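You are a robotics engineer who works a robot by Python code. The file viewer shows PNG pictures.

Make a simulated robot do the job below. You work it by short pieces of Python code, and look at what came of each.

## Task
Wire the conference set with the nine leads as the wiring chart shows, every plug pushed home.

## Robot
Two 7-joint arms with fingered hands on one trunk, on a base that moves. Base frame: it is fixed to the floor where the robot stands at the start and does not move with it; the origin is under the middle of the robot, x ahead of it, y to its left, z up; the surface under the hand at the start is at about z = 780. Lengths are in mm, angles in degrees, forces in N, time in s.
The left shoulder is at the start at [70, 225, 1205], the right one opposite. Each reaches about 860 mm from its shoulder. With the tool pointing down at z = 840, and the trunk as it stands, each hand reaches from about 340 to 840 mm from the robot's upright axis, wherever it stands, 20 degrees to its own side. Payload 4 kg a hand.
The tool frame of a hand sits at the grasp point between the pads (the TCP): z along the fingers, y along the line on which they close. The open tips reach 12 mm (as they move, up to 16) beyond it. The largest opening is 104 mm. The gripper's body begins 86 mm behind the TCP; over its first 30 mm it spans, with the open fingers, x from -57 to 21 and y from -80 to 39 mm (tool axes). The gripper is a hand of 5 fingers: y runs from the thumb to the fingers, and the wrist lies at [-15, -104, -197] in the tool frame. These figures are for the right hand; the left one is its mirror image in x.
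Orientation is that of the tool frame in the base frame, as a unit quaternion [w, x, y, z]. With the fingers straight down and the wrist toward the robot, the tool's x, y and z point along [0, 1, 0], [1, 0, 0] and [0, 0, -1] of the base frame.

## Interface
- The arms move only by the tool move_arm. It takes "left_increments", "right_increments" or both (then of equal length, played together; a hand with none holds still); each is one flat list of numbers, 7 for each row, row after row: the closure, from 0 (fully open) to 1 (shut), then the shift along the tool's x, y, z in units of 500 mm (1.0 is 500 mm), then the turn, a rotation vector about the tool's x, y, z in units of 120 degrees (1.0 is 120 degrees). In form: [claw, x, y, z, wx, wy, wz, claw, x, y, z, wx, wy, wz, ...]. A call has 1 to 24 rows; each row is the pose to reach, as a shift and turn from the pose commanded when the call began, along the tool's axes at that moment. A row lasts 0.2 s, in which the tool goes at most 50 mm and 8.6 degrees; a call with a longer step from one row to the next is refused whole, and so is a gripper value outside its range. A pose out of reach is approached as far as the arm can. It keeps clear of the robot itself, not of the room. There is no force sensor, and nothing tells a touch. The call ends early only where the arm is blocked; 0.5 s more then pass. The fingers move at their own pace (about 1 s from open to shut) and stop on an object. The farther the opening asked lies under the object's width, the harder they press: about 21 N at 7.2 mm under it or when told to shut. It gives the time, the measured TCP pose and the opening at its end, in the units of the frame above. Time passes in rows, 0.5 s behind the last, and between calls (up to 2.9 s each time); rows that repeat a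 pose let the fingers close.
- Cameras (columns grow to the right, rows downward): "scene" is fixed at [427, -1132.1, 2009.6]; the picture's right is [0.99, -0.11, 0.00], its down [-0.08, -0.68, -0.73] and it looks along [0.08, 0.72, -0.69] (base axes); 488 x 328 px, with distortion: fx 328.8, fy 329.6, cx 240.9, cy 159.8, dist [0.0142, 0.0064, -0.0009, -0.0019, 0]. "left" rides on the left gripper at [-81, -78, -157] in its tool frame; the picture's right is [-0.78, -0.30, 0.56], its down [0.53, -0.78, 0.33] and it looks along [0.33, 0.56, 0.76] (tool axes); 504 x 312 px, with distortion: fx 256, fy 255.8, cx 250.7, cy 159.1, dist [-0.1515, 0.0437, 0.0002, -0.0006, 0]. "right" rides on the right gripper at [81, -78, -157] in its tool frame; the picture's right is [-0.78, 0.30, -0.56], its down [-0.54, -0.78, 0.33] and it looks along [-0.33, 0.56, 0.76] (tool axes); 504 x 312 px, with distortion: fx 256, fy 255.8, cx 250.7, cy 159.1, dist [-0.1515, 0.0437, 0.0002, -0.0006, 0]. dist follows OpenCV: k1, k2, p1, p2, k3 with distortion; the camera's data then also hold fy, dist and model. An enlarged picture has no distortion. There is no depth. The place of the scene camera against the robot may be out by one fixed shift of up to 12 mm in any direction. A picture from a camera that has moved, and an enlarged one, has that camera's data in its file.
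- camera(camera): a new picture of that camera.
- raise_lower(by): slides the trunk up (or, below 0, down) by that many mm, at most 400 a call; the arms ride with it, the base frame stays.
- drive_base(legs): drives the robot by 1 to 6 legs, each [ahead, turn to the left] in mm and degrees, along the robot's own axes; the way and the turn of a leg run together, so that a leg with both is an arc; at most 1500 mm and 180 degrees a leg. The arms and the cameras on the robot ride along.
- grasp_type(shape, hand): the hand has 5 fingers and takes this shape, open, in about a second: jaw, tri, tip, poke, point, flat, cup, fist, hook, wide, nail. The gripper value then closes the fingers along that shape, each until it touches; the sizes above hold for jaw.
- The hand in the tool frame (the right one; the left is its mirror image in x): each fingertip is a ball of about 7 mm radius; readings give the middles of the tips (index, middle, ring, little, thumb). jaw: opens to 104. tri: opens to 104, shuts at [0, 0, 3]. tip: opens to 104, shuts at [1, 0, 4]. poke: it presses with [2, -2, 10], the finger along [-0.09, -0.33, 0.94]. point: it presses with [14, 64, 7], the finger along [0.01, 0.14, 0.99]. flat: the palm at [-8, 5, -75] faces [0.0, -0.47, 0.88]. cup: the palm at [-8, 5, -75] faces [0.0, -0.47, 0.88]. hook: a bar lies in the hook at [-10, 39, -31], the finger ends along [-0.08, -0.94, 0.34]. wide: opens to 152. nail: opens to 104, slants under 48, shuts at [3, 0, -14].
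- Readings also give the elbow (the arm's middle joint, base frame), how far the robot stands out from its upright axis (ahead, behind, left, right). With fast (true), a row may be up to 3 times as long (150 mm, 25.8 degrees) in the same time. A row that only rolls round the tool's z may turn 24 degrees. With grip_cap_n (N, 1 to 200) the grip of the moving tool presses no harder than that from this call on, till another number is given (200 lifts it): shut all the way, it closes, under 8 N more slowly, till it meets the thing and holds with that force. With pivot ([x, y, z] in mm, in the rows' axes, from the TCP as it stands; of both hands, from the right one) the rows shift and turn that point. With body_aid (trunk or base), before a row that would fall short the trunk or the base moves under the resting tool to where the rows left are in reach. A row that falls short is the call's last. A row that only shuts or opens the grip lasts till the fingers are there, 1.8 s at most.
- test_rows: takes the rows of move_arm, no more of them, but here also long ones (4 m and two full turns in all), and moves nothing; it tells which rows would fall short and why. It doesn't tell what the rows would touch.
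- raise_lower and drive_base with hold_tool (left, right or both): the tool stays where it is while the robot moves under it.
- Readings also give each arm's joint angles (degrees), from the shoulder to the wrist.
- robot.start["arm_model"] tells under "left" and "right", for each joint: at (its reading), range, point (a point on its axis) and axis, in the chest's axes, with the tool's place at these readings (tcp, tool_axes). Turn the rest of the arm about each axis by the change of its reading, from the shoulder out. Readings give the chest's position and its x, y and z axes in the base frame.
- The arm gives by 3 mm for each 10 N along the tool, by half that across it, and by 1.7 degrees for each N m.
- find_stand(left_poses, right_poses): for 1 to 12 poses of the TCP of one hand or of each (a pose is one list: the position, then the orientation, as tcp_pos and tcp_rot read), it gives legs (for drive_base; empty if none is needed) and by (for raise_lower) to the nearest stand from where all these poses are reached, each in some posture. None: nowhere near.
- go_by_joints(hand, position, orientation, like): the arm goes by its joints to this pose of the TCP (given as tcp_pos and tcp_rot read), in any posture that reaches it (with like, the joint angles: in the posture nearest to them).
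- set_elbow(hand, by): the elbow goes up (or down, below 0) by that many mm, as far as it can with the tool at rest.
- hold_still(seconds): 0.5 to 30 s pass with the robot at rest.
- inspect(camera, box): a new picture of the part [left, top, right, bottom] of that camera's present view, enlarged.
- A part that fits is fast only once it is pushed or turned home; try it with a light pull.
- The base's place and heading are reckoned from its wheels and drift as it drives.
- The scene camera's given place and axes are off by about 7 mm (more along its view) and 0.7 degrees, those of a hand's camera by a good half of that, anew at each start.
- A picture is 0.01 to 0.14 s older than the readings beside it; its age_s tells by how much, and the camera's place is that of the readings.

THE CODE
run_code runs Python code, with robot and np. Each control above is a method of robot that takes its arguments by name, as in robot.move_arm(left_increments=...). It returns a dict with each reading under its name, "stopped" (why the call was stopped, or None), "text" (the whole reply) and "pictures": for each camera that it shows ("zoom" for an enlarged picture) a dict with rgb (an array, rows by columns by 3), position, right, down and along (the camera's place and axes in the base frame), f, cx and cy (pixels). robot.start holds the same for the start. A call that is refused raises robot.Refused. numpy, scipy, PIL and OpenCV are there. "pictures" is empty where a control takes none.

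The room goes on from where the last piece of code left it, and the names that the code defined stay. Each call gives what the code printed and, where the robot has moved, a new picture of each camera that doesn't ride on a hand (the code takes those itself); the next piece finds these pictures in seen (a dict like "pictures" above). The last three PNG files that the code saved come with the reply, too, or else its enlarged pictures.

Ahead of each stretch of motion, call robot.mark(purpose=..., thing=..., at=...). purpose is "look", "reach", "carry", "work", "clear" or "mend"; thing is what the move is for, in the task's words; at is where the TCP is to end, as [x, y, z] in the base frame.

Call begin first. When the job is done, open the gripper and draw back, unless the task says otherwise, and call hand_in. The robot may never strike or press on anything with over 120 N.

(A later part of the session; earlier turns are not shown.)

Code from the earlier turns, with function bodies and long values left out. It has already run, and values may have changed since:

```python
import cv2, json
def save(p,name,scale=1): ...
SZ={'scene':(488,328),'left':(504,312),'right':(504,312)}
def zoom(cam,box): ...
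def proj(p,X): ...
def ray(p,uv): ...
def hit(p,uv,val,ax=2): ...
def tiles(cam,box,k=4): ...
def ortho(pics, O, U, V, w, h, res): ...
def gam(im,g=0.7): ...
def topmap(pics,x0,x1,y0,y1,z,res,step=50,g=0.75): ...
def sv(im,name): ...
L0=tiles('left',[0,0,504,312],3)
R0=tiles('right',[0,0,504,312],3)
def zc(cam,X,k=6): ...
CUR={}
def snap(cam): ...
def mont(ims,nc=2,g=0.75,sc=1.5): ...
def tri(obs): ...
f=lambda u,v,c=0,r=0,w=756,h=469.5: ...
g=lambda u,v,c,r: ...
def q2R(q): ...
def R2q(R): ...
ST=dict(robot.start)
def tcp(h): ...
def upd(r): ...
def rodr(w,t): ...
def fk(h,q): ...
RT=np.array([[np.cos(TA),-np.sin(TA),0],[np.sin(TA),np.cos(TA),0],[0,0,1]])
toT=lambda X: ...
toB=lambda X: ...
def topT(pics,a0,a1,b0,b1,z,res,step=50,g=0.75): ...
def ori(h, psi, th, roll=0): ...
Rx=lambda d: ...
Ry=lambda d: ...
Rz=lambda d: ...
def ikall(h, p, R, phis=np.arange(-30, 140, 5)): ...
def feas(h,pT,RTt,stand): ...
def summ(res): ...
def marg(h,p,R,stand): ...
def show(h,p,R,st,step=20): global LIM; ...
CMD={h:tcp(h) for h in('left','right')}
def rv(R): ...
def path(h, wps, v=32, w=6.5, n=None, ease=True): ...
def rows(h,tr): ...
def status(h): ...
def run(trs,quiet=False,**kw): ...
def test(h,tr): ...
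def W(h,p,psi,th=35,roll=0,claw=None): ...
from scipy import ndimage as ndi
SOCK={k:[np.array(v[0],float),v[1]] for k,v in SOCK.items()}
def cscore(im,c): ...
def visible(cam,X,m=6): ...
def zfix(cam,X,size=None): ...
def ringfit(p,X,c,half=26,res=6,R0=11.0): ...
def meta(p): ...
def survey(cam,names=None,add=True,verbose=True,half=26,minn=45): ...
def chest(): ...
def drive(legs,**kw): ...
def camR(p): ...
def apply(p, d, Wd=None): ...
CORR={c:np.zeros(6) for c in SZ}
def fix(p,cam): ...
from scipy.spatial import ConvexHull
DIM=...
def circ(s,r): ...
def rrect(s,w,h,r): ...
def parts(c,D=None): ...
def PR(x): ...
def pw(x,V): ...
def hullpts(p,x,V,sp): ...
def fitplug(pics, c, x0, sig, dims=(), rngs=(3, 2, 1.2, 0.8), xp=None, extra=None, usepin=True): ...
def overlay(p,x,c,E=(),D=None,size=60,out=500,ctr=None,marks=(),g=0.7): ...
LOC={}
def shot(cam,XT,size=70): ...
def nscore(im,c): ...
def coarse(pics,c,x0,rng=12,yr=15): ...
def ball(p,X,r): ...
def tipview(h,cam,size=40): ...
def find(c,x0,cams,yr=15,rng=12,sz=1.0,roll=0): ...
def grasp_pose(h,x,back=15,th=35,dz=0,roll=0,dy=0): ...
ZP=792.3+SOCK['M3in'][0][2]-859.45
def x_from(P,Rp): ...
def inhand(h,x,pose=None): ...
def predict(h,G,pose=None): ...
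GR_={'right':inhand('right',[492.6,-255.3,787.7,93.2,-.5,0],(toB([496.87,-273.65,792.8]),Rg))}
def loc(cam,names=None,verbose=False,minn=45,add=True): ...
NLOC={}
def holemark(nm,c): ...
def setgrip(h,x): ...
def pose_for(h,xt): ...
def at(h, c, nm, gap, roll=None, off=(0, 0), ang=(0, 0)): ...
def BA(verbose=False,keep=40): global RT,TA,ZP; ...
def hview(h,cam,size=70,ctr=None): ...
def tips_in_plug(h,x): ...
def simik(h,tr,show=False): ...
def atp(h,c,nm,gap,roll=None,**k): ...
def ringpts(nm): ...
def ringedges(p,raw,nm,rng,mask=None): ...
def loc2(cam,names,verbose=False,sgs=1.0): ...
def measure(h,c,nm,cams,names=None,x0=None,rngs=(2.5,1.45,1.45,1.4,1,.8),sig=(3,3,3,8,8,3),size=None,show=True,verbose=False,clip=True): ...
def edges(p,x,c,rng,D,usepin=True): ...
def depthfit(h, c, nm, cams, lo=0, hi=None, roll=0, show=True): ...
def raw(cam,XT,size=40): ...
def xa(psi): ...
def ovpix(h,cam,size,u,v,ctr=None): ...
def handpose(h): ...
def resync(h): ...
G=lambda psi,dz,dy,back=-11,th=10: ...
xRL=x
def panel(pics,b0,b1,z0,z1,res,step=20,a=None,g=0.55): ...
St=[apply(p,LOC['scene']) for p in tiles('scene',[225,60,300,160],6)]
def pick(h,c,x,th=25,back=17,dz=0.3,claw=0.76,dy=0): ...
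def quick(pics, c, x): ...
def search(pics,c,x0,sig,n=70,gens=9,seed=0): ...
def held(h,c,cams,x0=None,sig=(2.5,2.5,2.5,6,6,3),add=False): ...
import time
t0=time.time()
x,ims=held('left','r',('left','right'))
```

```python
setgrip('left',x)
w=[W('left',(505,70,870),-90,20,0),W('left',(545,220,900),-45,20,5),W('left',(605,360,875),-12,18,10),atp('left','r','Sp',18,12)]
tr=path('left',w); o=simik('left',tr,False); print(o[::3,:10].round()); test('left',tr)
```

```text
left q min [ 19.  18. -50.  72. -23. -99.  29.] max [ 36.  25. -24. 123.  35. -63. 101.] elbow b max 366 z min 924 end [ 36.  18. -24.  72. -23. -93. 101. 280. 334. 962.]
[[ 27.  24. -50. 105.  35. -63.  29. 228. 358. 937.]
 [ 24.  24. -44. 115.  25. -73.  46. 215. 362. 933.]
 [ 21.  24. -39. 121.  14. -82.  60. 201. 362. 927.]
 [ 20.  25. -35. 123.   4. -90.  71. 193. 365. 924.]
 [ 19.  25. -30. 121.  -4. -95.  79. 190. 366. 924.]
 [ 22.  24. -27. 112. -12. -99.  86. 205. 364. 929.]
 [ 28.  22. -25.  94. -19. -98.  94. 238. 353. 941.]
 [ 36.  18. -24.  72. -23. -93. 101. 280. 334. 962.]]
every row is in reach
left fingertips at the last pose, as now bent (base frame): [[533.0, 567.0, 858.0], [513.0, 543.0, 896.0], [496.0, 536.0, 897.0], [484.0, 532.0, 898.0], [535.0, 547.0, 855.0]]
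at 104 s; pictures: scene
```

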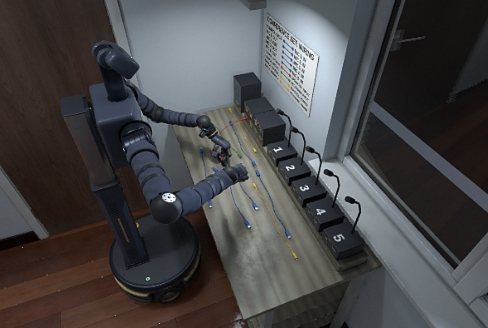

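```python
def measure(h,c,nm,cams,names=None,x0=None,sig=(1.5,1.5,1.5,4,4,2),srch=True,size=None,show=True,verbose=False):
    if names is None: names=sorted(SOCK,key=lambda n:np.linalg.norm(SOCK[n][0]-SOCK[nm][0]))[:7]
    for cam in cams: loc2(cam,names,verbose=verbose)
    x0=predict(h,GR_[h]) if x0 is None else x0; sig=list(sig)
    if c!='b': sig[5]=.01
    cams=[k for k in cams if visible(k,toB(x0[:3]),2)]
    pics=[shot(cam,x0[:3]+[DIM[c]['Lp']/2-8,0,0],75 if c=='r' else 55) for cam in cams]
    x1=search(pics,c,x0,sig,n=50,gens=7) if srch else x0
    x,sd,D,E=fitplug(pics,c,x1,np.array(sig)*1.5,rngs=(1.45,1.4,1,.8) if srch else (2,1.45,1.4,1,.8),xp=x0)
    S=SOCK[nm][0]; tip=toT(pw(x,np.array([[DIM[c]['Lp'],0,0]]))[0])
    print('plug',x,'+-',sd,'edges',[len(e['I']) for p,e in E],'rings',[NLOC[k] for k in cams]); print('  tip-socket',tip-S,'face-socket',x[:3]-S,'moved',x-x0); print('  tips in plug',tips_in_plug(h,x).ravel())
    ims=[overlay(p,x,c,E,size=size or (80 if c=='r' else 60),marks=[holemark(nm,c),ringpts(nm)],ctr=x[:3]+[DIM[c]['Lp']/2-4,0,0]) for p in pics]
    if show: sv(mont(ims,3,1,1),'a.png')
    return x
def safe_left(tr,lim=405,k=2):
    n=int(np.ceil(len(tr)/k))
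    for i in range(0,len(tr),n):
        o=simik('left',tr[i:])
        if o[:n,8].max()>lim: print('ELBOW: stopped before row',i); return False
        r=run({'left':tr[i:i+n]})
        if r['stopped']: return False
    return True
robot.mark(purpose='carry',thing='red lead to SPEAKER: INPUT',at=[float(v) for v in w[-1][0]])
if safe_left(tr):
    x=measure('left','r','Sp',('left','scene'),verbose=True,sig=(2.5,2.5,2.5,6,6,1))
    sv(mont([CUR['left'],zoom('scene',[195,75,285,165])],2,0.6,1.5),'b.png')
```

```text
left q min [ 19.  18. -50.  72. -23. -99.  29.] max [ 36.  25. -24. 123.  35. -63. 101.] elbow b max 366 z min 924 end [ 36.  18. -24.  72. -23. -93. 101. 280. 334. 962.]
left t=106.4 T=[531.6  172.98 897.8 ] meas-cmd(T)=[-0.67 -0.65  0.68] rot(T)=[-0.07  0.    0.01] w=4.2 q=[ 19  25 -33 124   1 -92  73] elbowT=[192. 367. 921.]
left q min [ 19.  17. -31.  72. -24. -99.  76.] max [ 36.  25. -24. 122.  -2. -93. 101.] elbow b max 365 z min 923 end [ 36.  17. -24.  72. -24. -93. 101. 280. 333. 961.]
left t=109.1 T=[655.44 415.69 841.9 ] meas-cmd(T)=[ 0.06  0.4  -0.02] rot(T)=[ 0.12 -0.15 -0.21] w=4.3 q=[ 36  18 -24  72 -24 -93 101] elbowT=[279. 337. 963.]
left loc2 [('Sp', 60)] [ 0.25 -1.07  0.5   0.09  0.04  0.01]
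scene loc2 [('Sp', 60), ('Csp', 48), ('Sc', 60), ('Cpw', 60), ('Sr', 60), ('Crec', 60), ('Rpw', 60)] [-0.02  0.01  0.01 -0.   -0.    0.01]
plug [670.64 411.43 855.06   0.93  -0.1   12.  ] +- [0.17 0.32 0.41 1.32 1.66 0.01] edges [50, 68, 14, 47] rings [1, 7]
  tip-socket [-18.1   2.4   1.2] face-socket [-47.89   1.91   1.25] moved [-0.09  1.91  1.25  0.93 -0.1  -0.  ]
  tips in plug [-15.08   9.04  -0.41 -18.11 -10.01   1.51]
at 111 s; pictures: scene, a.png, b.png
```

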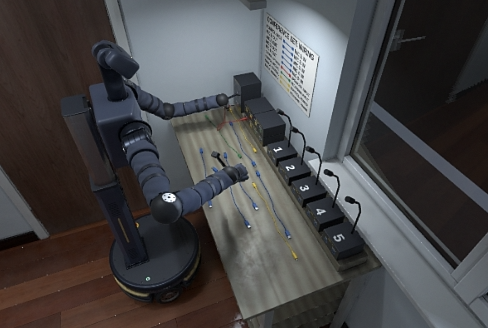

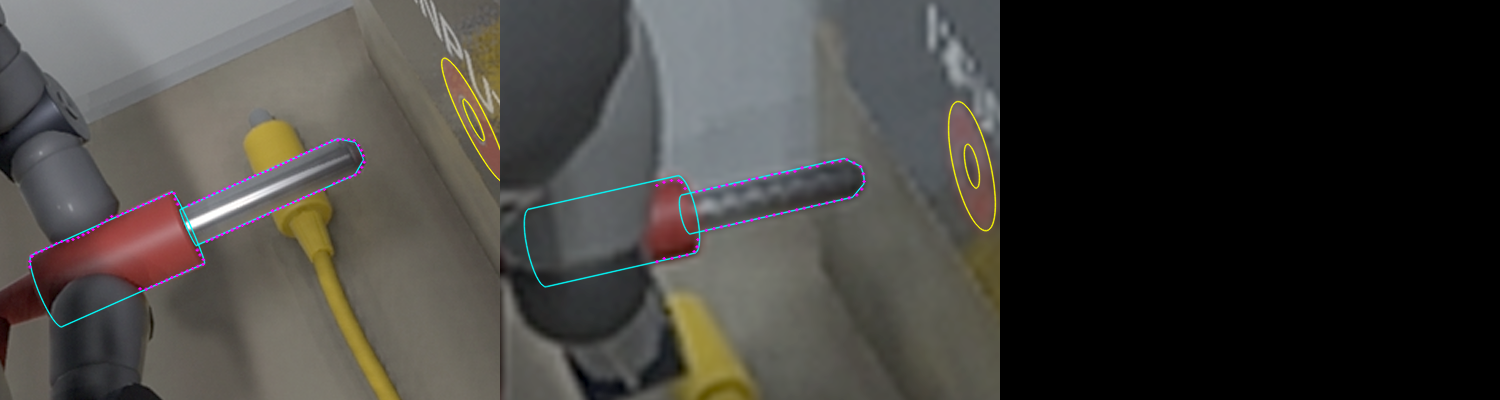

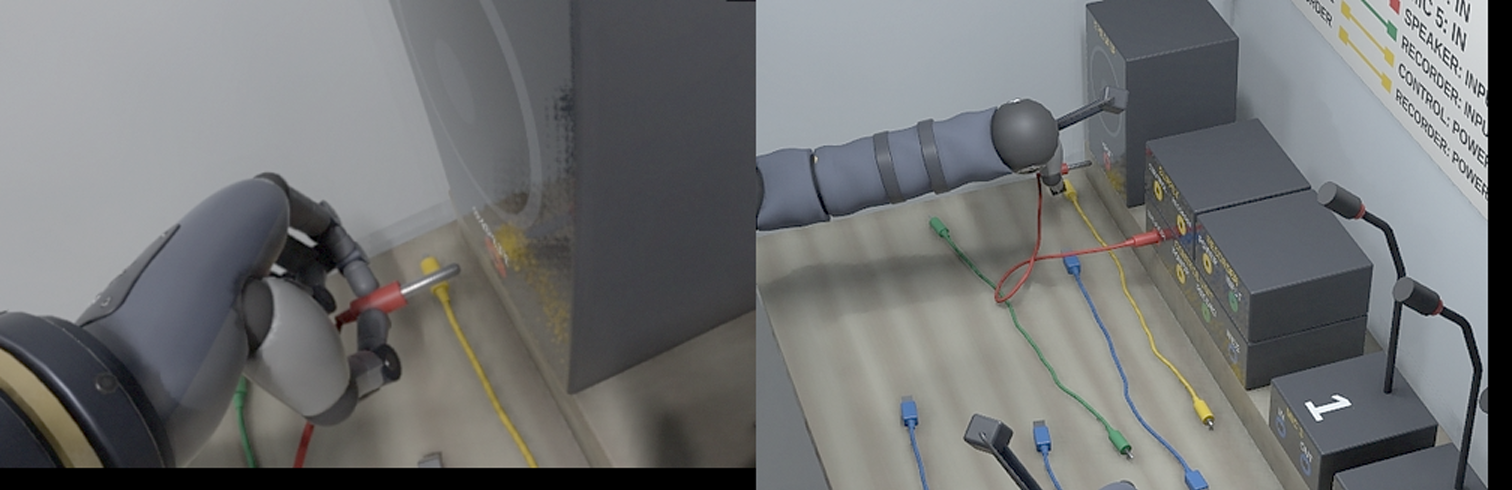

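```python
setgrip('left',x)
r=run({'left':path('left',[atp('left','r','Sp',2.2,12)],v=6,w=2,ease=False)})
x=measure('left','r','Sp',('left','scene'),verbose=True,sig=(1,1,1,1.5,1.5,1),srch=False)
```

```text
left t=111.6 T=[670.84 414.22 844.  ] meas-cmd(T)=[-0.52  0.58  3.35] rot(T)=[ 0.29  0.03 -0.29] w=4.3 q=[ 38  16 -24  68 -24 -90 100] elbowT=[292. 330. 967.]
left loc2 [('Sp', 60)] [-0.07 -0.53  0.11  0.05  0.03  0.01]
scene loc2 [('Sp', 55), ('Csp', 49), ('Sc', 60), ('Cpw', 60), ('Sr', 60), ('Crec', 60), ('Rpw', 60)] [-0.01  0.    0.   -0.   -0.    0.  ]
plug [686.16 409.9  854.03  -0.48   0.33  12.  ] +- [0.13 0.29 0.36 0.95 1.19 0.01] edges [50, 69, 14, 47] rings [1, 7]
  tip-socket [-2.57  0.13  0.38] face-socket [-32.37   0.38   0.21] moved [-0.37  0.38  0.21 -0.48  0.33 -0.  ]
  tips in plug [-15.29   9.37   2.85 -18.21  -9.71   4.75]
at 112 s; pictures: scene, a.png
```

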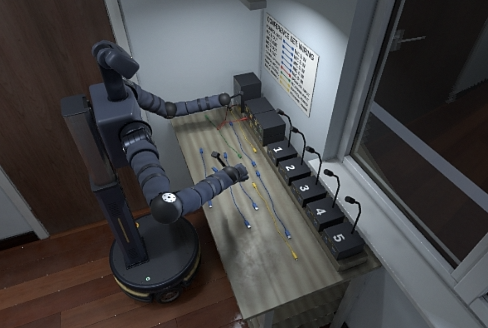

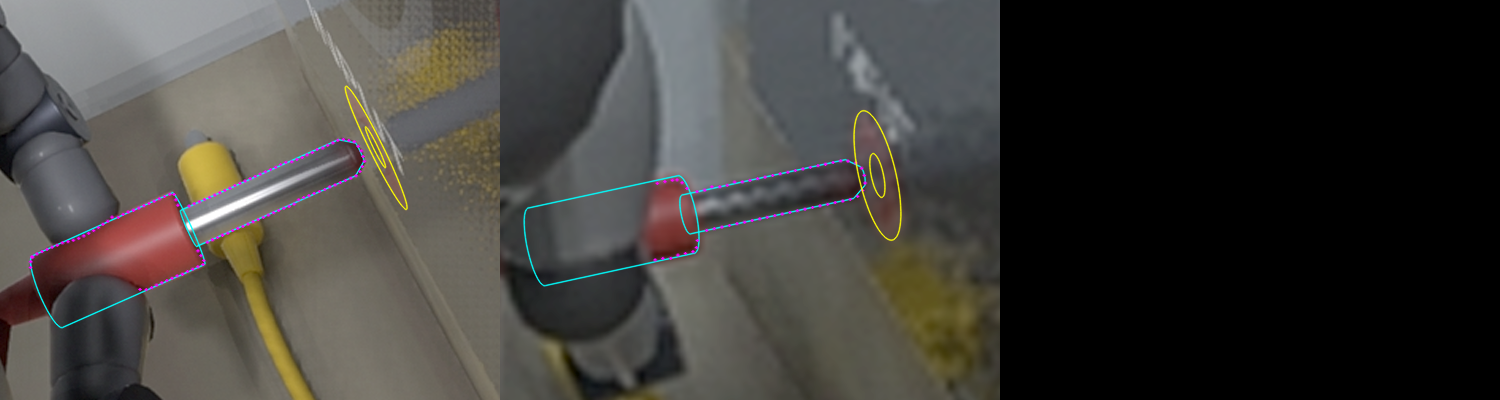

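```python
MNT={}
for h,pp in (('left',L0[0]),('right',R0[0])):
    p0=np.array(robot.start[h+'_tcp_pos']); Rq=q2R(robot.start[h+'_tcp_rot']); MNT[h]=(Rq.T@(pp['position']-p0),Rq.T@camR(pp)); print(MNT[h][0])
def pose_from_cam(h,c):
    R=camR(c)@MNT[h][1].T; return c['position']-R@MNT[h][0],R
for h in('left','right'):
    snap(h); p,R=pose_from_cam(h,CUR[h]); print(h,toT(p-tcp(h)[0]),toT(p-CMD[h][0]),CUR[h]['age_s'])
print(ST['chest position'],ST['trunk travel left (down, up)'])
```

```text
[ -81.2  -79.6 -156.6]
[  82.7  -77.8 -156.3]
left [-0.36  1.14 -0.12] [-0.88  1.73  3.23] 0.038
right [0.57 0.46 0.21] [-0.08 -1.33 -1.39] 0.045
[26.5, 8.1, 1206.5] [-701.0, 239.0]
at 112 s; pictures: none, as the robot has not moved
```

```python
xp_=predict('left',GR_['left']); setgrip('left',xp_+(x-xp_)*[1,.7,.7,.5,.5,0])
robot.mark(purpose='work',thing='red plug into SPEAKER: INPUT',at=[float(v) for v in at('left','r','Sp',-30,12)[0]])
r=run({'left':[atp('left','r','Sp',gp,12) for gp in (1,-0.5,-2,-3.5,-5.5)]})
x=measure('left','r','Sp',('left','scene'),sig=(1.5,1,1,1.5,1.5,1),srch=False)
```

```text
left t=112.8 T=[677.73 412.91 843.1 ] meas-cmd(T)=[-1.65 -0.4   2.55] rot(T)=[ 0.18 -0.3   0.02] w=4.3 q=[ 40  15 -24  65 -24 -90 101] elbowT=[299. 322. 972.]
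plug [693.64 409.61 852.99   0.46   1.13  12.  ] +- [0.17 0.35 0.44 1.05 1.32 0.01] edges [48, 52, 14, 34] rings [1, 7]
  tip-socket [ 4.9   0.34 -0.25] face-socket [-24.89   0.1   -0.83] moved [-0.59  0.1  -0.83  0.46  1.13 -0.  ]
  tips in plug [-15.76   8.72   3.35 -18.83 -10.33   5.32]
at 113 s; pictures: scene, a.png
```

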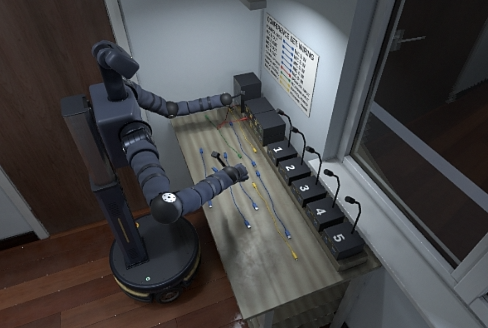

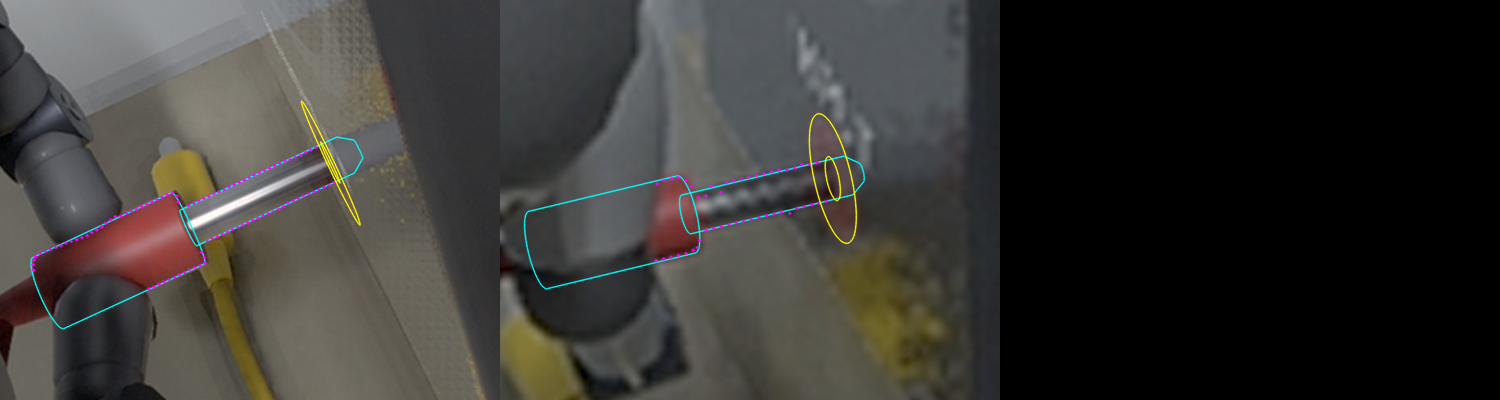

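```python
r=run({'left':[atp('left','r','Sp',gp,12,off=(0,.5)) for gp in (-9,-13,-17,-21,-25,-28.5,-32,-35,-38,-40.5,-41.5)]}); print(ST['left_fingertips'])
x,ims=depthfit('left','r','Sp',('left','scene'),0,12)
sv(mont(ims+[CUR['left']],3,1,1),'a.png')
```

```text
left t=115.3 T=[706.93 413.44 843.2 ] meas-cmd(T)=[-8.45  0.14  2.15] rot(T)=[ 0.26 -0.02  0.52] w=4.9 q=[ 46  12 -25  53 -25 -85 103] elbowT=[325. 310. 994.]
[[-4.3, 9.4, -13.1], [9.0, -2.4, -59.1], [24.6, -4.3, -66.3], [36.2, -4.9, -71.2], [1.7, -11.7, -15.8]]
Sp gap face-panel 1.00 +- 3.00 lat [0.11 0.16] ang [-0.01 -0.02 -0.  ] [0, 0, 4, 0]
at 115 s; pictures: scene, a.png
```

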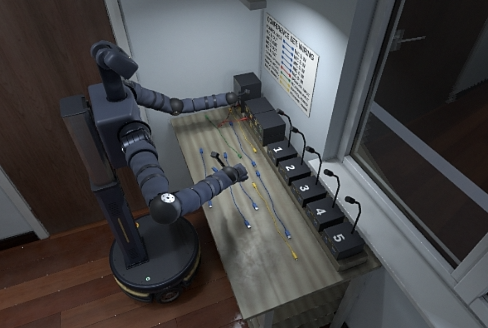

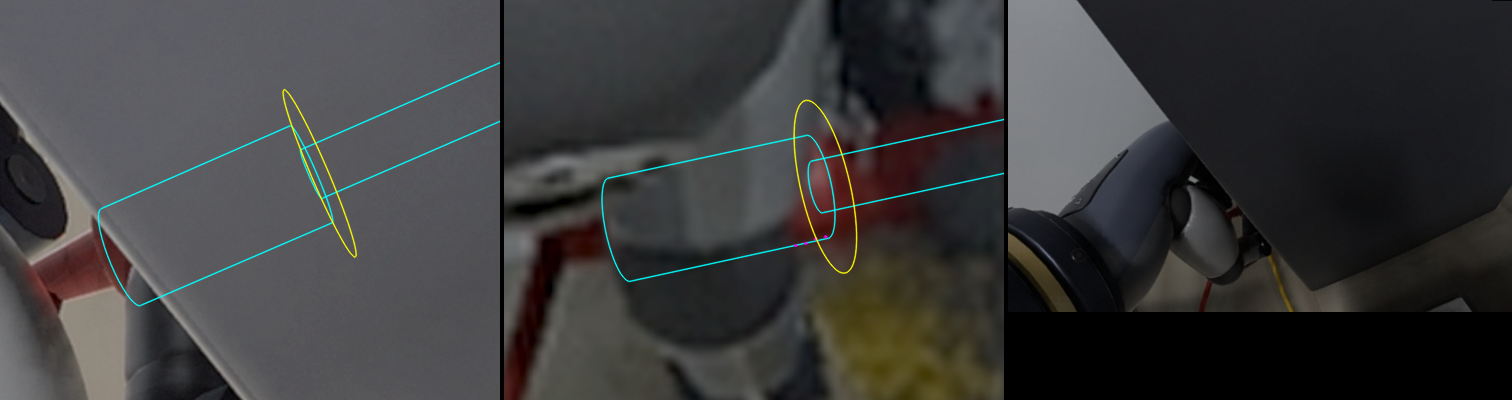

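```python
def release(h,c,nm,roll,off=(0,0),back=30,up=30,claw=0.75):
    Lp=DIM[c]['Lp']; p,R=at(h,c,nm,-Lp-1,roll,off=off); p0=CMD[h][0]; u=RT@Rx(roll if c!='b' or True else 0)@[0,0,1.]; u=-R[:,2]-(-R[:,2]@RT[:,0])*RT[:,0]; u/=np.linalg.norm(u)
    e=p+toB([-back,0,0])+u*up
    robot.mark(purpose='clear',thing=NAME[c]+' plug in '+LABEL[nm],at=[float(v) for v in e])
    tr=[((p+p0)/2,R,1.0),(p,R,1.0),(p,R,claw),(p+toB([-5,0,0])+u*7,R,claw),(p+toB([-back*.5,0,0])+u*up*.62,R,claw),(e,R,claw)]
    return run({h:tr})
NAME={'r':'red','y':'yellow','g':'green','b':'blue'}
LABEL={'Sp':'SPEAKER: INPUT','Csp':'CONTROL: SPEAKER','Cpw':'CONTROL: POWER','Crec':'CONTROL: RECORD','Cmics':'CONTROL: MICS','Sc':'SUPPLY: CONTROL','Sr':'SUPPLY: RECORDER','Rpw':'RECORDER: POWER','Rin':'RECORDER: INPUT'}
for i in range(1,6): LABEL['M%din'%i]='MIC %d: IN'%i; LABEL['M%dout'%i]='MIC %d: OUT'%i
def check(h,c,nm,cams,roll=0):
    x,ims=depthfit(h,c,nm,cams,0,5,roll=roll,show=False)
    sv(mont(ims+[raw(k,SOCK[nm][0]-[6,0,0]) for k in cams],len(cams),1,1 if len(cams)>2 else 0.9),'a.png'); return x
r=release('left','r','Sp',12,(0,.5),back=50,up=32)
x=check('left','r','Sp',('left','scene'))
```

```text
left t=117.8 T=[653.01 406.82 873.8 ] meas-cmd(T)=[-1.66  0.07  1.43] rot(T)=[ 0.3  -0.2   0.05] w=26.3 q=[ 37  18 -24  77 -23 -97  98] elbowT=[281. 339. 964.]
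Sp gap face-panel 0.55 +- 0.18 lat [ 0.22 -0.12] ang [-0.02  0.44 -0.  ] [60, 0, 44, 0]
at 118 s; pictures: scene, a.png
```

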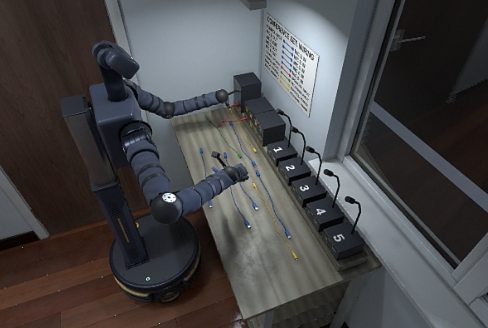

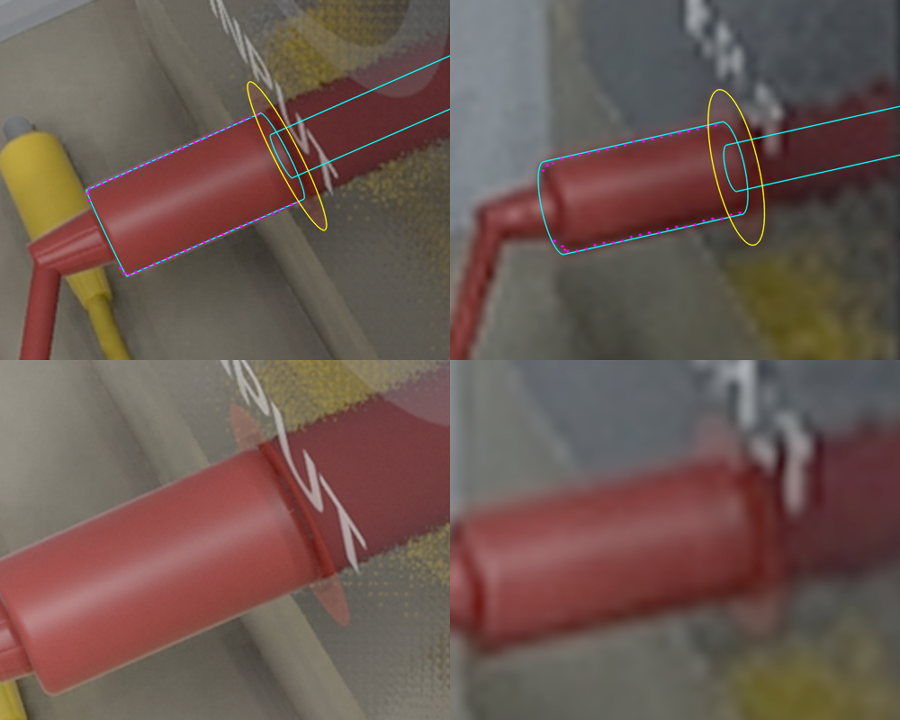

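```python
loc('scene',add=False)
St=[apply(p,LOC['scene']) for p in tiles('scene',[175,85,345,300],4)]
sv(topT(St,300,760,-760,520,ZP,1.2),'a.png')
sv(mont([snap('left'),snap('right')],2,0.6,1.5),'b.png')
```

```text
at 118 s; pictures: a.png, b.png
```

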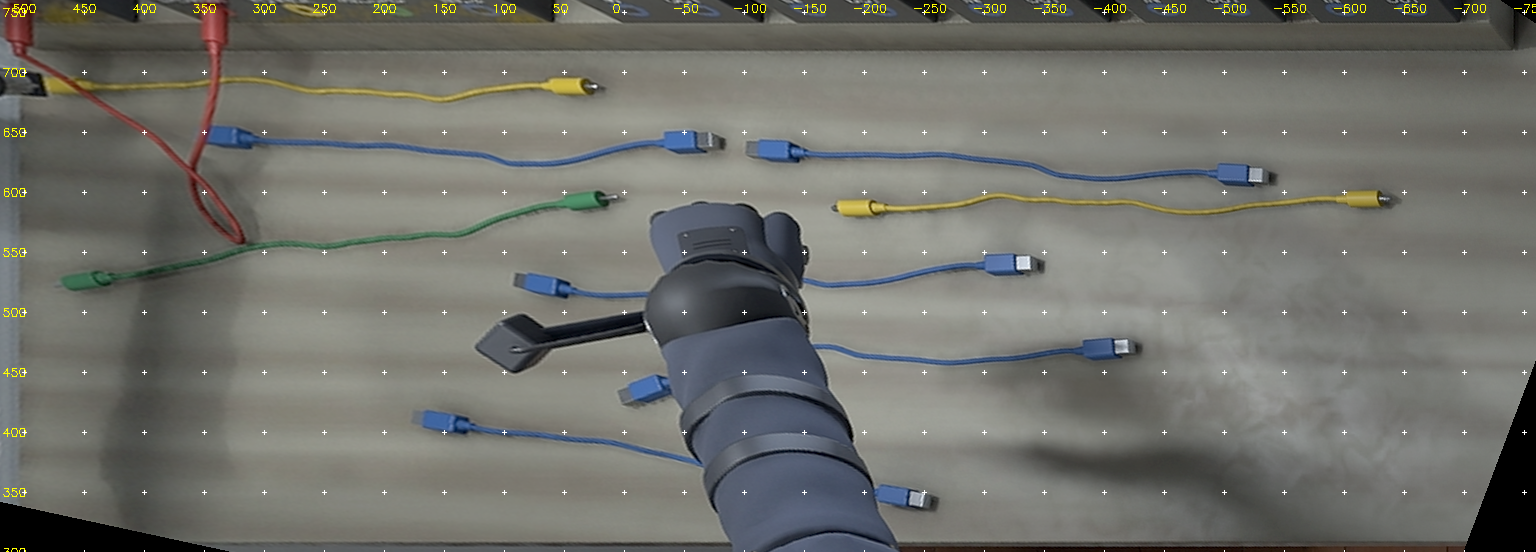

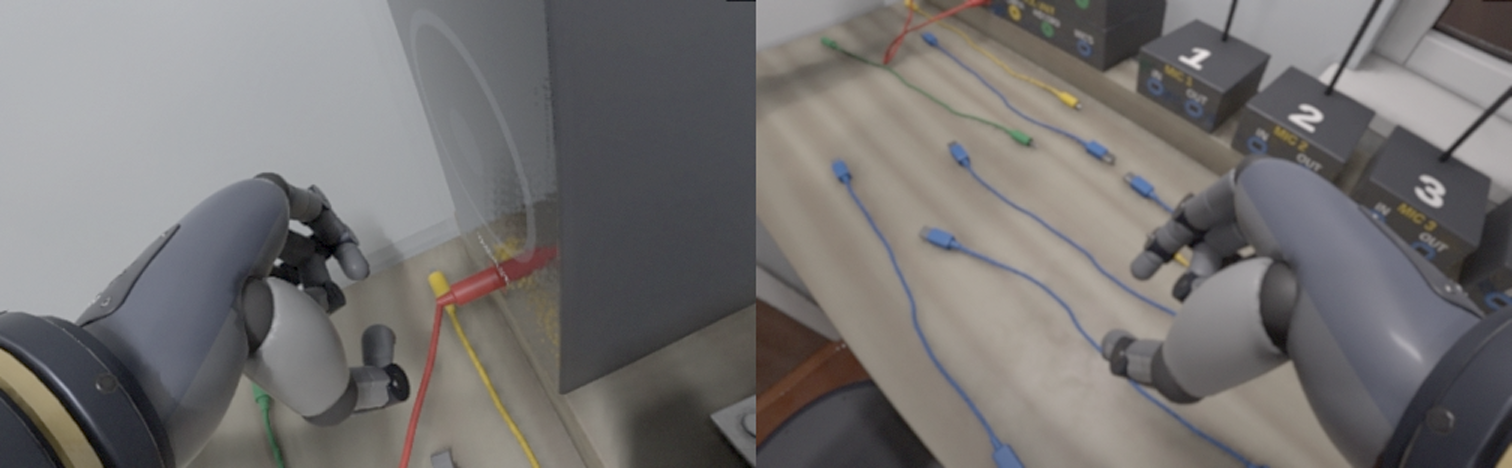

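```python
xY=np.array([688.5,30,ZP,-90.4,0,0])
def pinch_pose(h,ab,psi,th,dz,claw): return (*grasp_pose(h,np.array([ab[0],ab[1],ZP,psi,0,0]),0,th,dz),claw)
robot.mark(purpose='reach',thing='yellow lead by the riser',at=[float(v) for v in pinch_pose('left',(685.5,44),-40,20,3,.73)[0]])
w=[W('left',(610,330,915),-8,20,8,0.73),W('left',(610,170,900),-25,20,0,0.73),pinch_pose('left',(672,52),-38,20,55,.73),pinch_pose('left',(682,44),-40,20,25,.73)]
tr=path('left',w); test('left',tr)
if safe_left(tr,k=1):
    for c in SZ: loc2(c,['Cpw','Crec','Cmics','Rpw','Rin','M1in','M1out','M2in'],verbose=True)
    x,ims=find('y',xY,['left','right','scene'],rng=6,yr=6)
    sv(mont([hview('left',c,110) for c in('left','right','scene')]+ims,3,1,1),'a.png')
```

```text
every row is in reach
left fingertips at the last pose, as now bent (base frame): [[659.0, 226.0, 813.0], [629.0, 213.0, 840.0], [611.0, 219.0, 843.0], [600.0, 223.0, 845.0], [641.0, 189.0, 814.0]]
left q min [  28.  -10.  -35.   63.  -25. -107.   84.] max [ 36.  19. -23. 102. -21. -76.  97.] elbow b max 341 z min 922 end [ 36. -10. -35.  63. -22. -76.  91. 290. 175. 953.]
left t=121.5 T=[683.66  41.49 799.2 ] meas-cmd(T)=[-0.75 -0.24  1.2 ] rot(T)=[-0.23  0.15  0.22] w=28.1 q=[ 45  -1 -55  63  -4 -79 104] elbowT=[328. 224. 980.]
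scene loc2 [('Cpw', 60), ('Cmics', 60), ('Rpw', 60), ('Rin', 60), ('M1in', 57), ('M1out', 58), ('M2in', 60)] [-0.    0.02 -0.02 -0.   -0.   -0.01]
left loc2 [('Cpw', 60), ('Crec', 60), ('Cmics', 60), ('Rpw', 60), ('Rin', 60), ('M1in', 60)] [ 0.03 -0.56  0.78 -0.03  0.09 -0.  ]
right loc2 [('Cmics', 60), ('M1in', 60), ('M1out', 60), ('M2in', 57)] [ 0.02 -0.38  0.66  0.05  0.03  0.1 ]
plug [687.91  29.53 787.29 -90.5   -2.76   0.  ] +- [0.1  0.11 0.19 0.39 0.94 0.01] [67, 18, 25, 11, 38, 8]
at 121 s; pictures: scene, a.png
```

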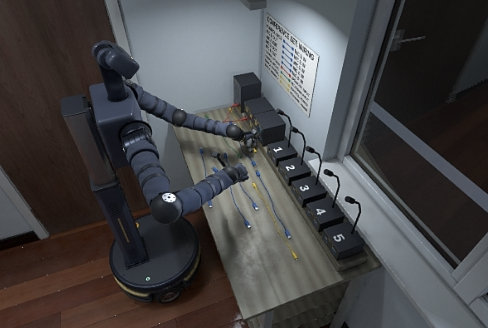

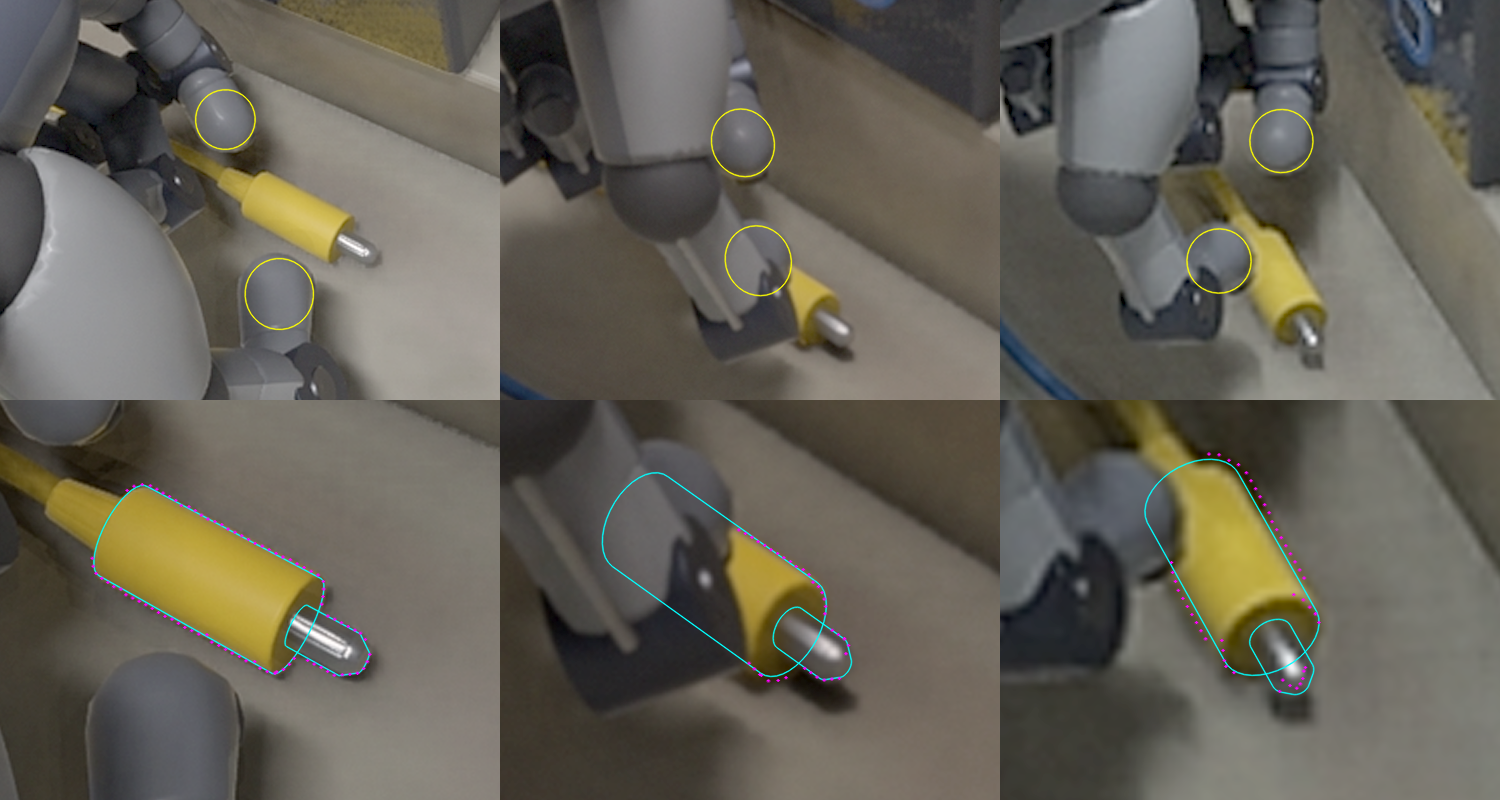

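```python
resync('left')
def by_index(ab,psi,th,dz,claw=0.73,half=21.5):
    v=np.array([-np.sin(np.radians(psi)),np.cos(np.radians(psi))]); return pinch_pose('left',np.array(ab)-half*v,psi,th,dz,claw)
w=[by_index((699.5,61),-40,20,12),by_index((699.3,61),-40,20,3),by_index((692,60.5),-43,20,3),by_index((683,59.5),-47,20,3),by_index((687,58),-50,21,6)]
r=run({'left':path('left',w,v=7,w=4,ease=False)})
for c in SZ: loc2(c,['Cpw','Crec','Cmics','Rpw','Rin','M1in','M1out','M2in'])
x,ims=find('y',[690,31,ZP,-60],['left','scene'],rng=10,yr=30,sz=.4)
sv(mont([hview('left',c,110) for c in('left','scene')]+ims[:1],3,1,1),'a.png')
```

```text
left t=123.2 T=[670.1   42.09 778.8 ] meas-cmd(T)=[-2.56  0.76 -0.26] rot(T)=[ 0.53 -0.29  0.05] w=28.2 q=[ 41   4 -57  69  -2 -72  98] elbowT=[309. 253. 965.]
plug [673.59  28.43 786.86 -93.33  -1.58   0.  ] +- [0.13 0.16 0.37 0.44 1.36 0.01] [62, 19, 36, 8]
at 123 s; pictures: scene, a.png
```

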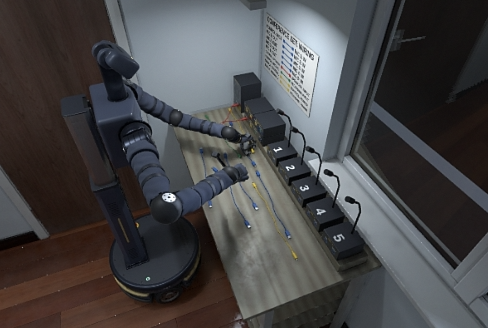

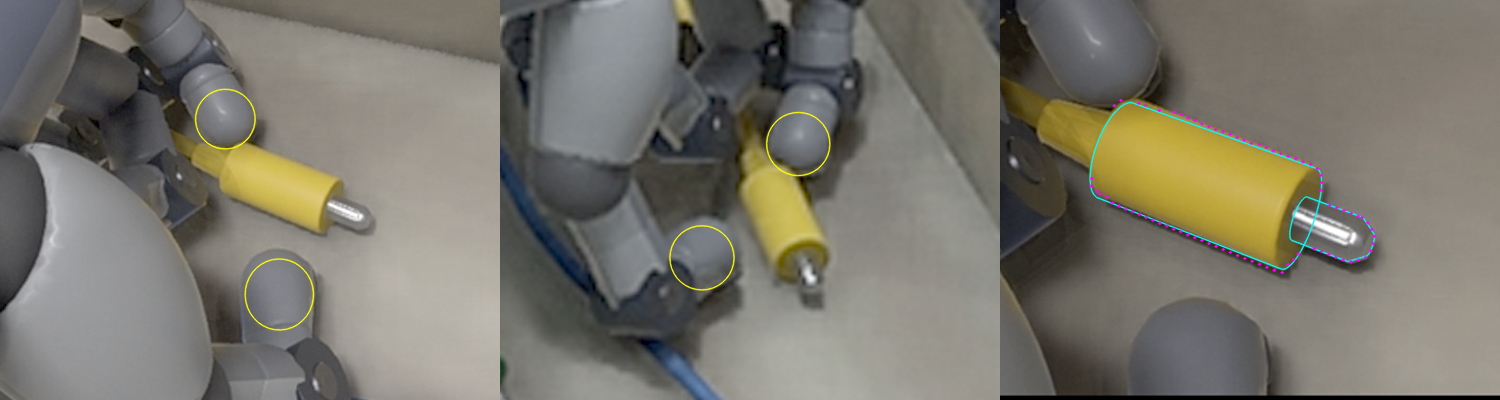

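```python
CMD['left']=(CMD['left'][0]+0.7*(handpose('left')[0]-CMD['left'][0])*[1,1,0],CMD['left'][1])
w=[by_index((686.5,53),-65,21,5),by_index((683,47),-80,22,4),by_index((678.5,45.5),-92,22,3.5),pinch_pose('left',(665,45),-93,22,5,0.76)]
tr=path('left',w,v=7,w=6,ease=False); simik('left',tr)
r=run({'left':tr})
for c in SZ: loc2(c,['Cpw','Crec','Cmics','Rpw','Rin','M1in','M1out','M2in'])
x,ims=find('y',[665,28,ZP,-93],['left','scene'],rng=8,yr=15,sz=.4)
sv(mont([hview('left',c,110) for c in('left','scene')]+ims[:1],3,1,1),'a.png')
```

```text
left q min [ 41.   6. -63.  69.   1. -68.  50.] max [ 48.  17. -57.  73.  38. -44.  93.] elbow b max 327 z min 965 end [ 48.  17. -63.  69.  38. -44.  50. 321. 323. 995.]
left t=125.5 T=[664.18  41.51 777.7 ] meas-cmd(T)=[-0.42  0.3  -0.43] rot(T)=[ 0.58 -0.34  0.02] w=23.9 q=[ 48  17 -65  69  37 -44  52] elbowT=[323. 326. 999.]
plug [666.24  28.46 787.14 -98.39  -2.93   0.  ] +- [0.17 0.11 0.34 0.7  1.36 0.01] [69, 21, 45, 8]
at 125 s; pictures: scene, a.png
```

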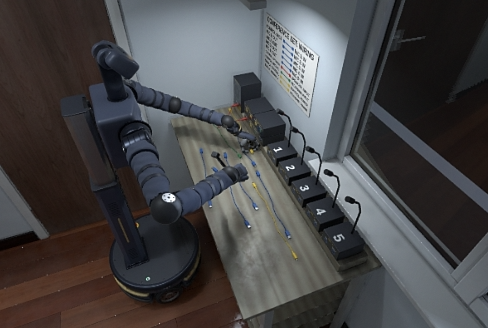

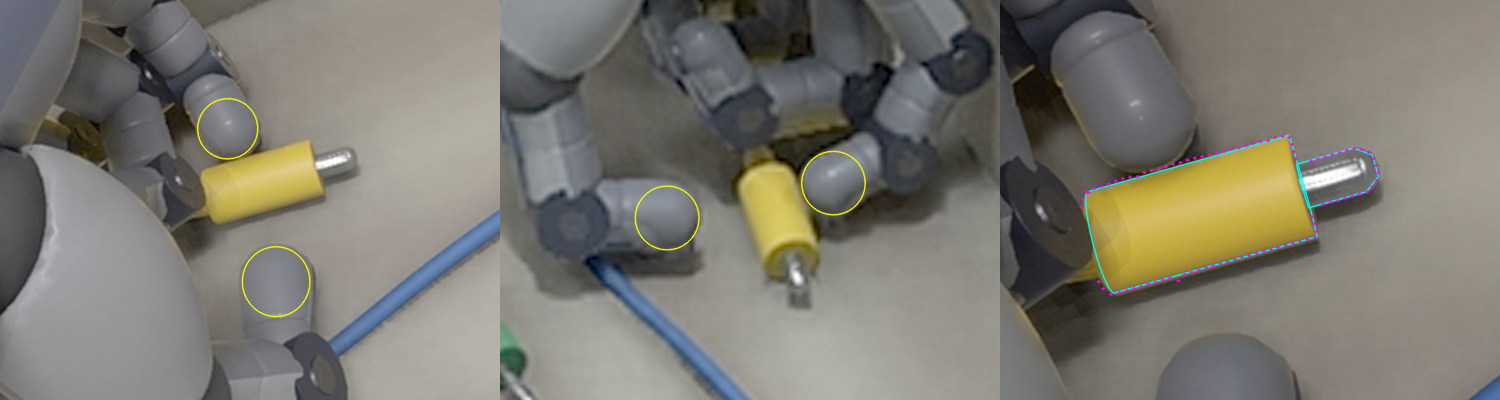

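```python
def pick(h,c,x,th=25,back=17,dz=0.3,claw=0.76,roll=0,lift=30,away=(0,0),sync=True):
    if sync: resync(h)
    p,R=grasp_pose(h,x,back,th,dz,roll); p0=CMD[h][0]
    hi=p0[2]-p[2]; w=([(p+[0,0,min(hi,16)],R,claw)] if hi>12 else [])+[(p+[0,0,4],R,claw),(p,R,claw)]
    tr=path(h,w,v=10,w=6,ease=False); o=simik(h,tr)
    if h=='left' and o[:,8].max()>405: print('ELBOW'); return
    tr+=[(p,R,1.0)]
    r=run({h:tr},grip_cap_n=8); print(ST[h+'_fingertips'][0],ST[h+'_fingertips'][4])
    GR_[h]=inhand(h,x+[0,0,.5,0,0,0],(p+[0,0,1.],R)); aw=toB([away[0],away[1],0])
    robot.mark(purpose='carry',thing=NAME[c]+' lead',at=[float(v) for v in p+[0,0,lift]])
    r=run({h:[(p,R,1.0)]+[(p+[0,0,lift*k]+aw*k*k,R,1.0) for k in(0.2,.55,1)]},grip_cap_n=200)
xY=np.array([665.0,28.3,ZP,-96,0,0])
pick('left','y',xY,th=23,back=16.5,roll=-2,away=(-12,-8),sync=False)
x,ims=held('left','y',('left','scene','right'))
sv(mont(ims,3,1,1),'a.png')
```

```text
left q min [ 50.  16. -66.  64.  45. -42.  43.] max [ 50.  17. -65.  66.  47. -42.  45.] elbow b max 323 z min 1005 end [  50.   16.  -66.   64.   47.  -42.   43.  329.  321. 1005.]
left t=127.4 T=[665.37  40.49 774.1 ] meas-cmd(T)=[-0.24 -0.26  0.59] rot(T)=[ 0.14 -0.15 -0.06] w=7.6 q=[ 50  16 -65  65  46 -42  43] elbowT=[ 329.  321. 1004.]
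[-3.6, 9.4, -14.3] [-3.4, -13.4, -15.2]
left t=128.7 T=[653.44  32.75 803.5 ] meas-cmd(T)=[-0.18 -0.   -0.01] rot(T)=[ 0.3  -0.18 -0.06] w=5.0 q=[ 50  18 -64  72  43 -47  48] elbowT=[ 329.  330. 1009.]
plug [650.59  20.86 815.19 -98.2   -2.42   0.  ] +- [0.11 0.1  0.19 0.4  0.67 0.01] [50, 23, 30, 9, 46, 9] moved [-2.41  0.56 -0.95 -2.2  -2.42  0.  ]
tips in plug [-14.27  10.27   0.58 -14.58 -11.87   3.46]
at 129 s; pictures: scene, a.png
```

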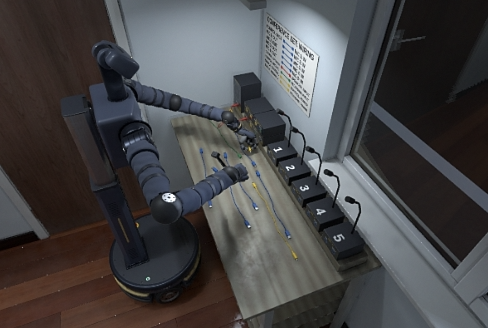

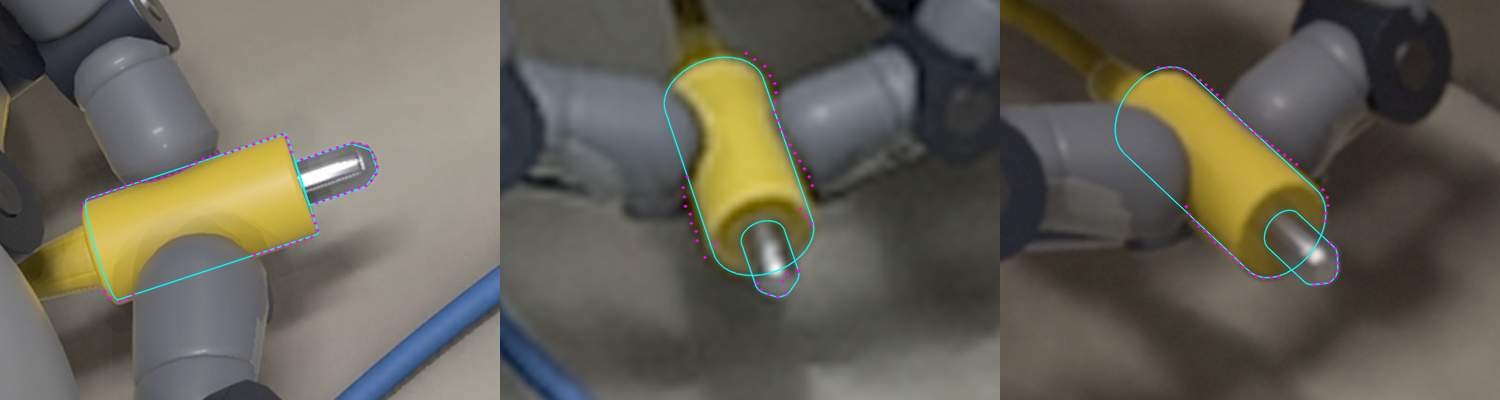

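```python
setgrip('left',x)
w=[W('left',(656,-100,832),-92,25),W('left',(642,-180,950),-90,45),W('left',(628,-198,1110),-90,68),W('left',(618,-195,1225),-90,84),W('left',(580,-178,1238),-90,85)]
tr=path('left',w,v=25); test('left',tr); o=simik('left',tr)
robot.mark(purpose='carry',thing='yellow lead to CONTROL: POWER',at=[float(v) for v in toB([675,184,850])])
r=run({'left':tr})
snap('right'); snap('scene')
sv(mont([CUR['right'],zoom('scene',[170,70,332,230])],2,0.6,1.5),'a.png')
```

```text
every row is in reach
left fingertips at the last pose, as now bent (base frame): [[612.0, -21.0, 1242.0], [590.0, 22.0, 1233.0], [585.0, 30.0, 1218.0], [583.0, 35.0, 1206.0], [590.0, -24.0, 1241.0]]
left q min [ 50.  -7. -65.  65.  29. -52.  49.] max [ 56.  17. -38.  99.  43. -47.  93.] elbow b max 323 z min 1005 end [  52.   -6.  -38.   99.   33.  -52.   93.  354.  201. 1020.]
left t=134.8 T=[ 577.71 -181.17 1236.4 ] meas-cmd(T)=[-2.29 -3.17 -1.6 ] rot(T)=[0.45 0.13 0.13] w=5.0 q=[ 59   1 -47  99  34 -48 104] elbowT=[ 372.  240. 1045.]
at 135 s; pictures: scene, a.png
```

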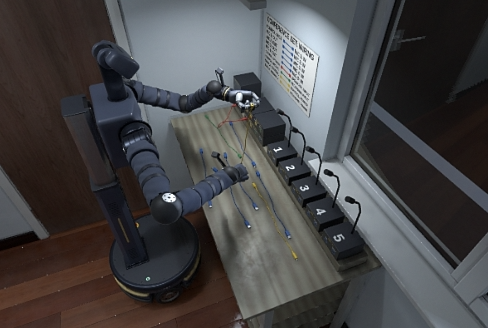

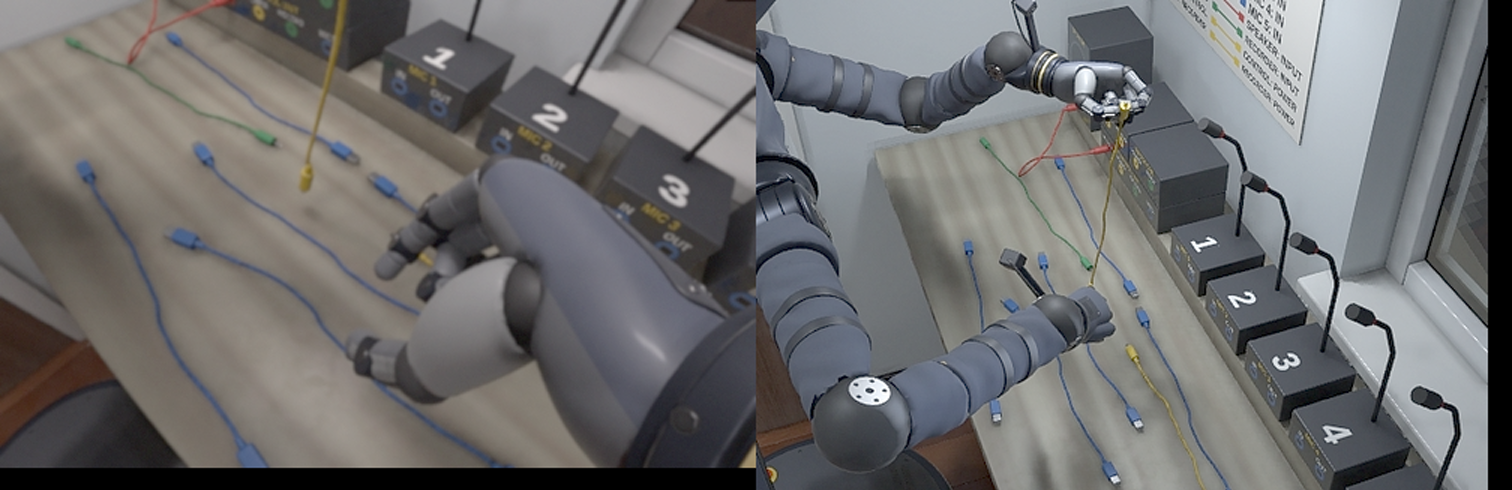

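```python
snap('right'); snap('scene'); LOC['right']=CORR['right']
p=fix(CUR['right'],'right'); s=nscore(p['rgb'],'y'); s[:60]=0; s[:,250:]=0; s[140:]=0
ys,xs=np.where(s>0.25); i=ys.argmax(); uv=(xs[ys>=ys[i]-2].mean(),ys[i]); print(uv,[toT(hit(p,uv,z)).round() for z in(790,810,830)])
sv(mont([CUR['right'],zoom('scene',[215,130,296,185])],2,0.6,1.5),'a.png')
```

```text
Traceback (most recent call last):
  File "code85", line 4, in <module>
    ys,xs=np.where(s>0.25); i=ys.argmax(); uv=(xs[ys>=ys[i]-2].mean(),ys[i]); print(uv,[toT(hit(p,uv,z)).round() for z in(790,810,830)])
                              ~~~~~~~~~^^
ValueError: attempt to get argmax of an empty sequence
at 138 s; pictures: none, as the robot has not moved
```

```python
snap('right')
sv(mont([CUR['right'],zoom('right',[140,60,280,150])],2,0.6,1.5),'a.png')
```

```text
at 141 s; pictures: a.png
```

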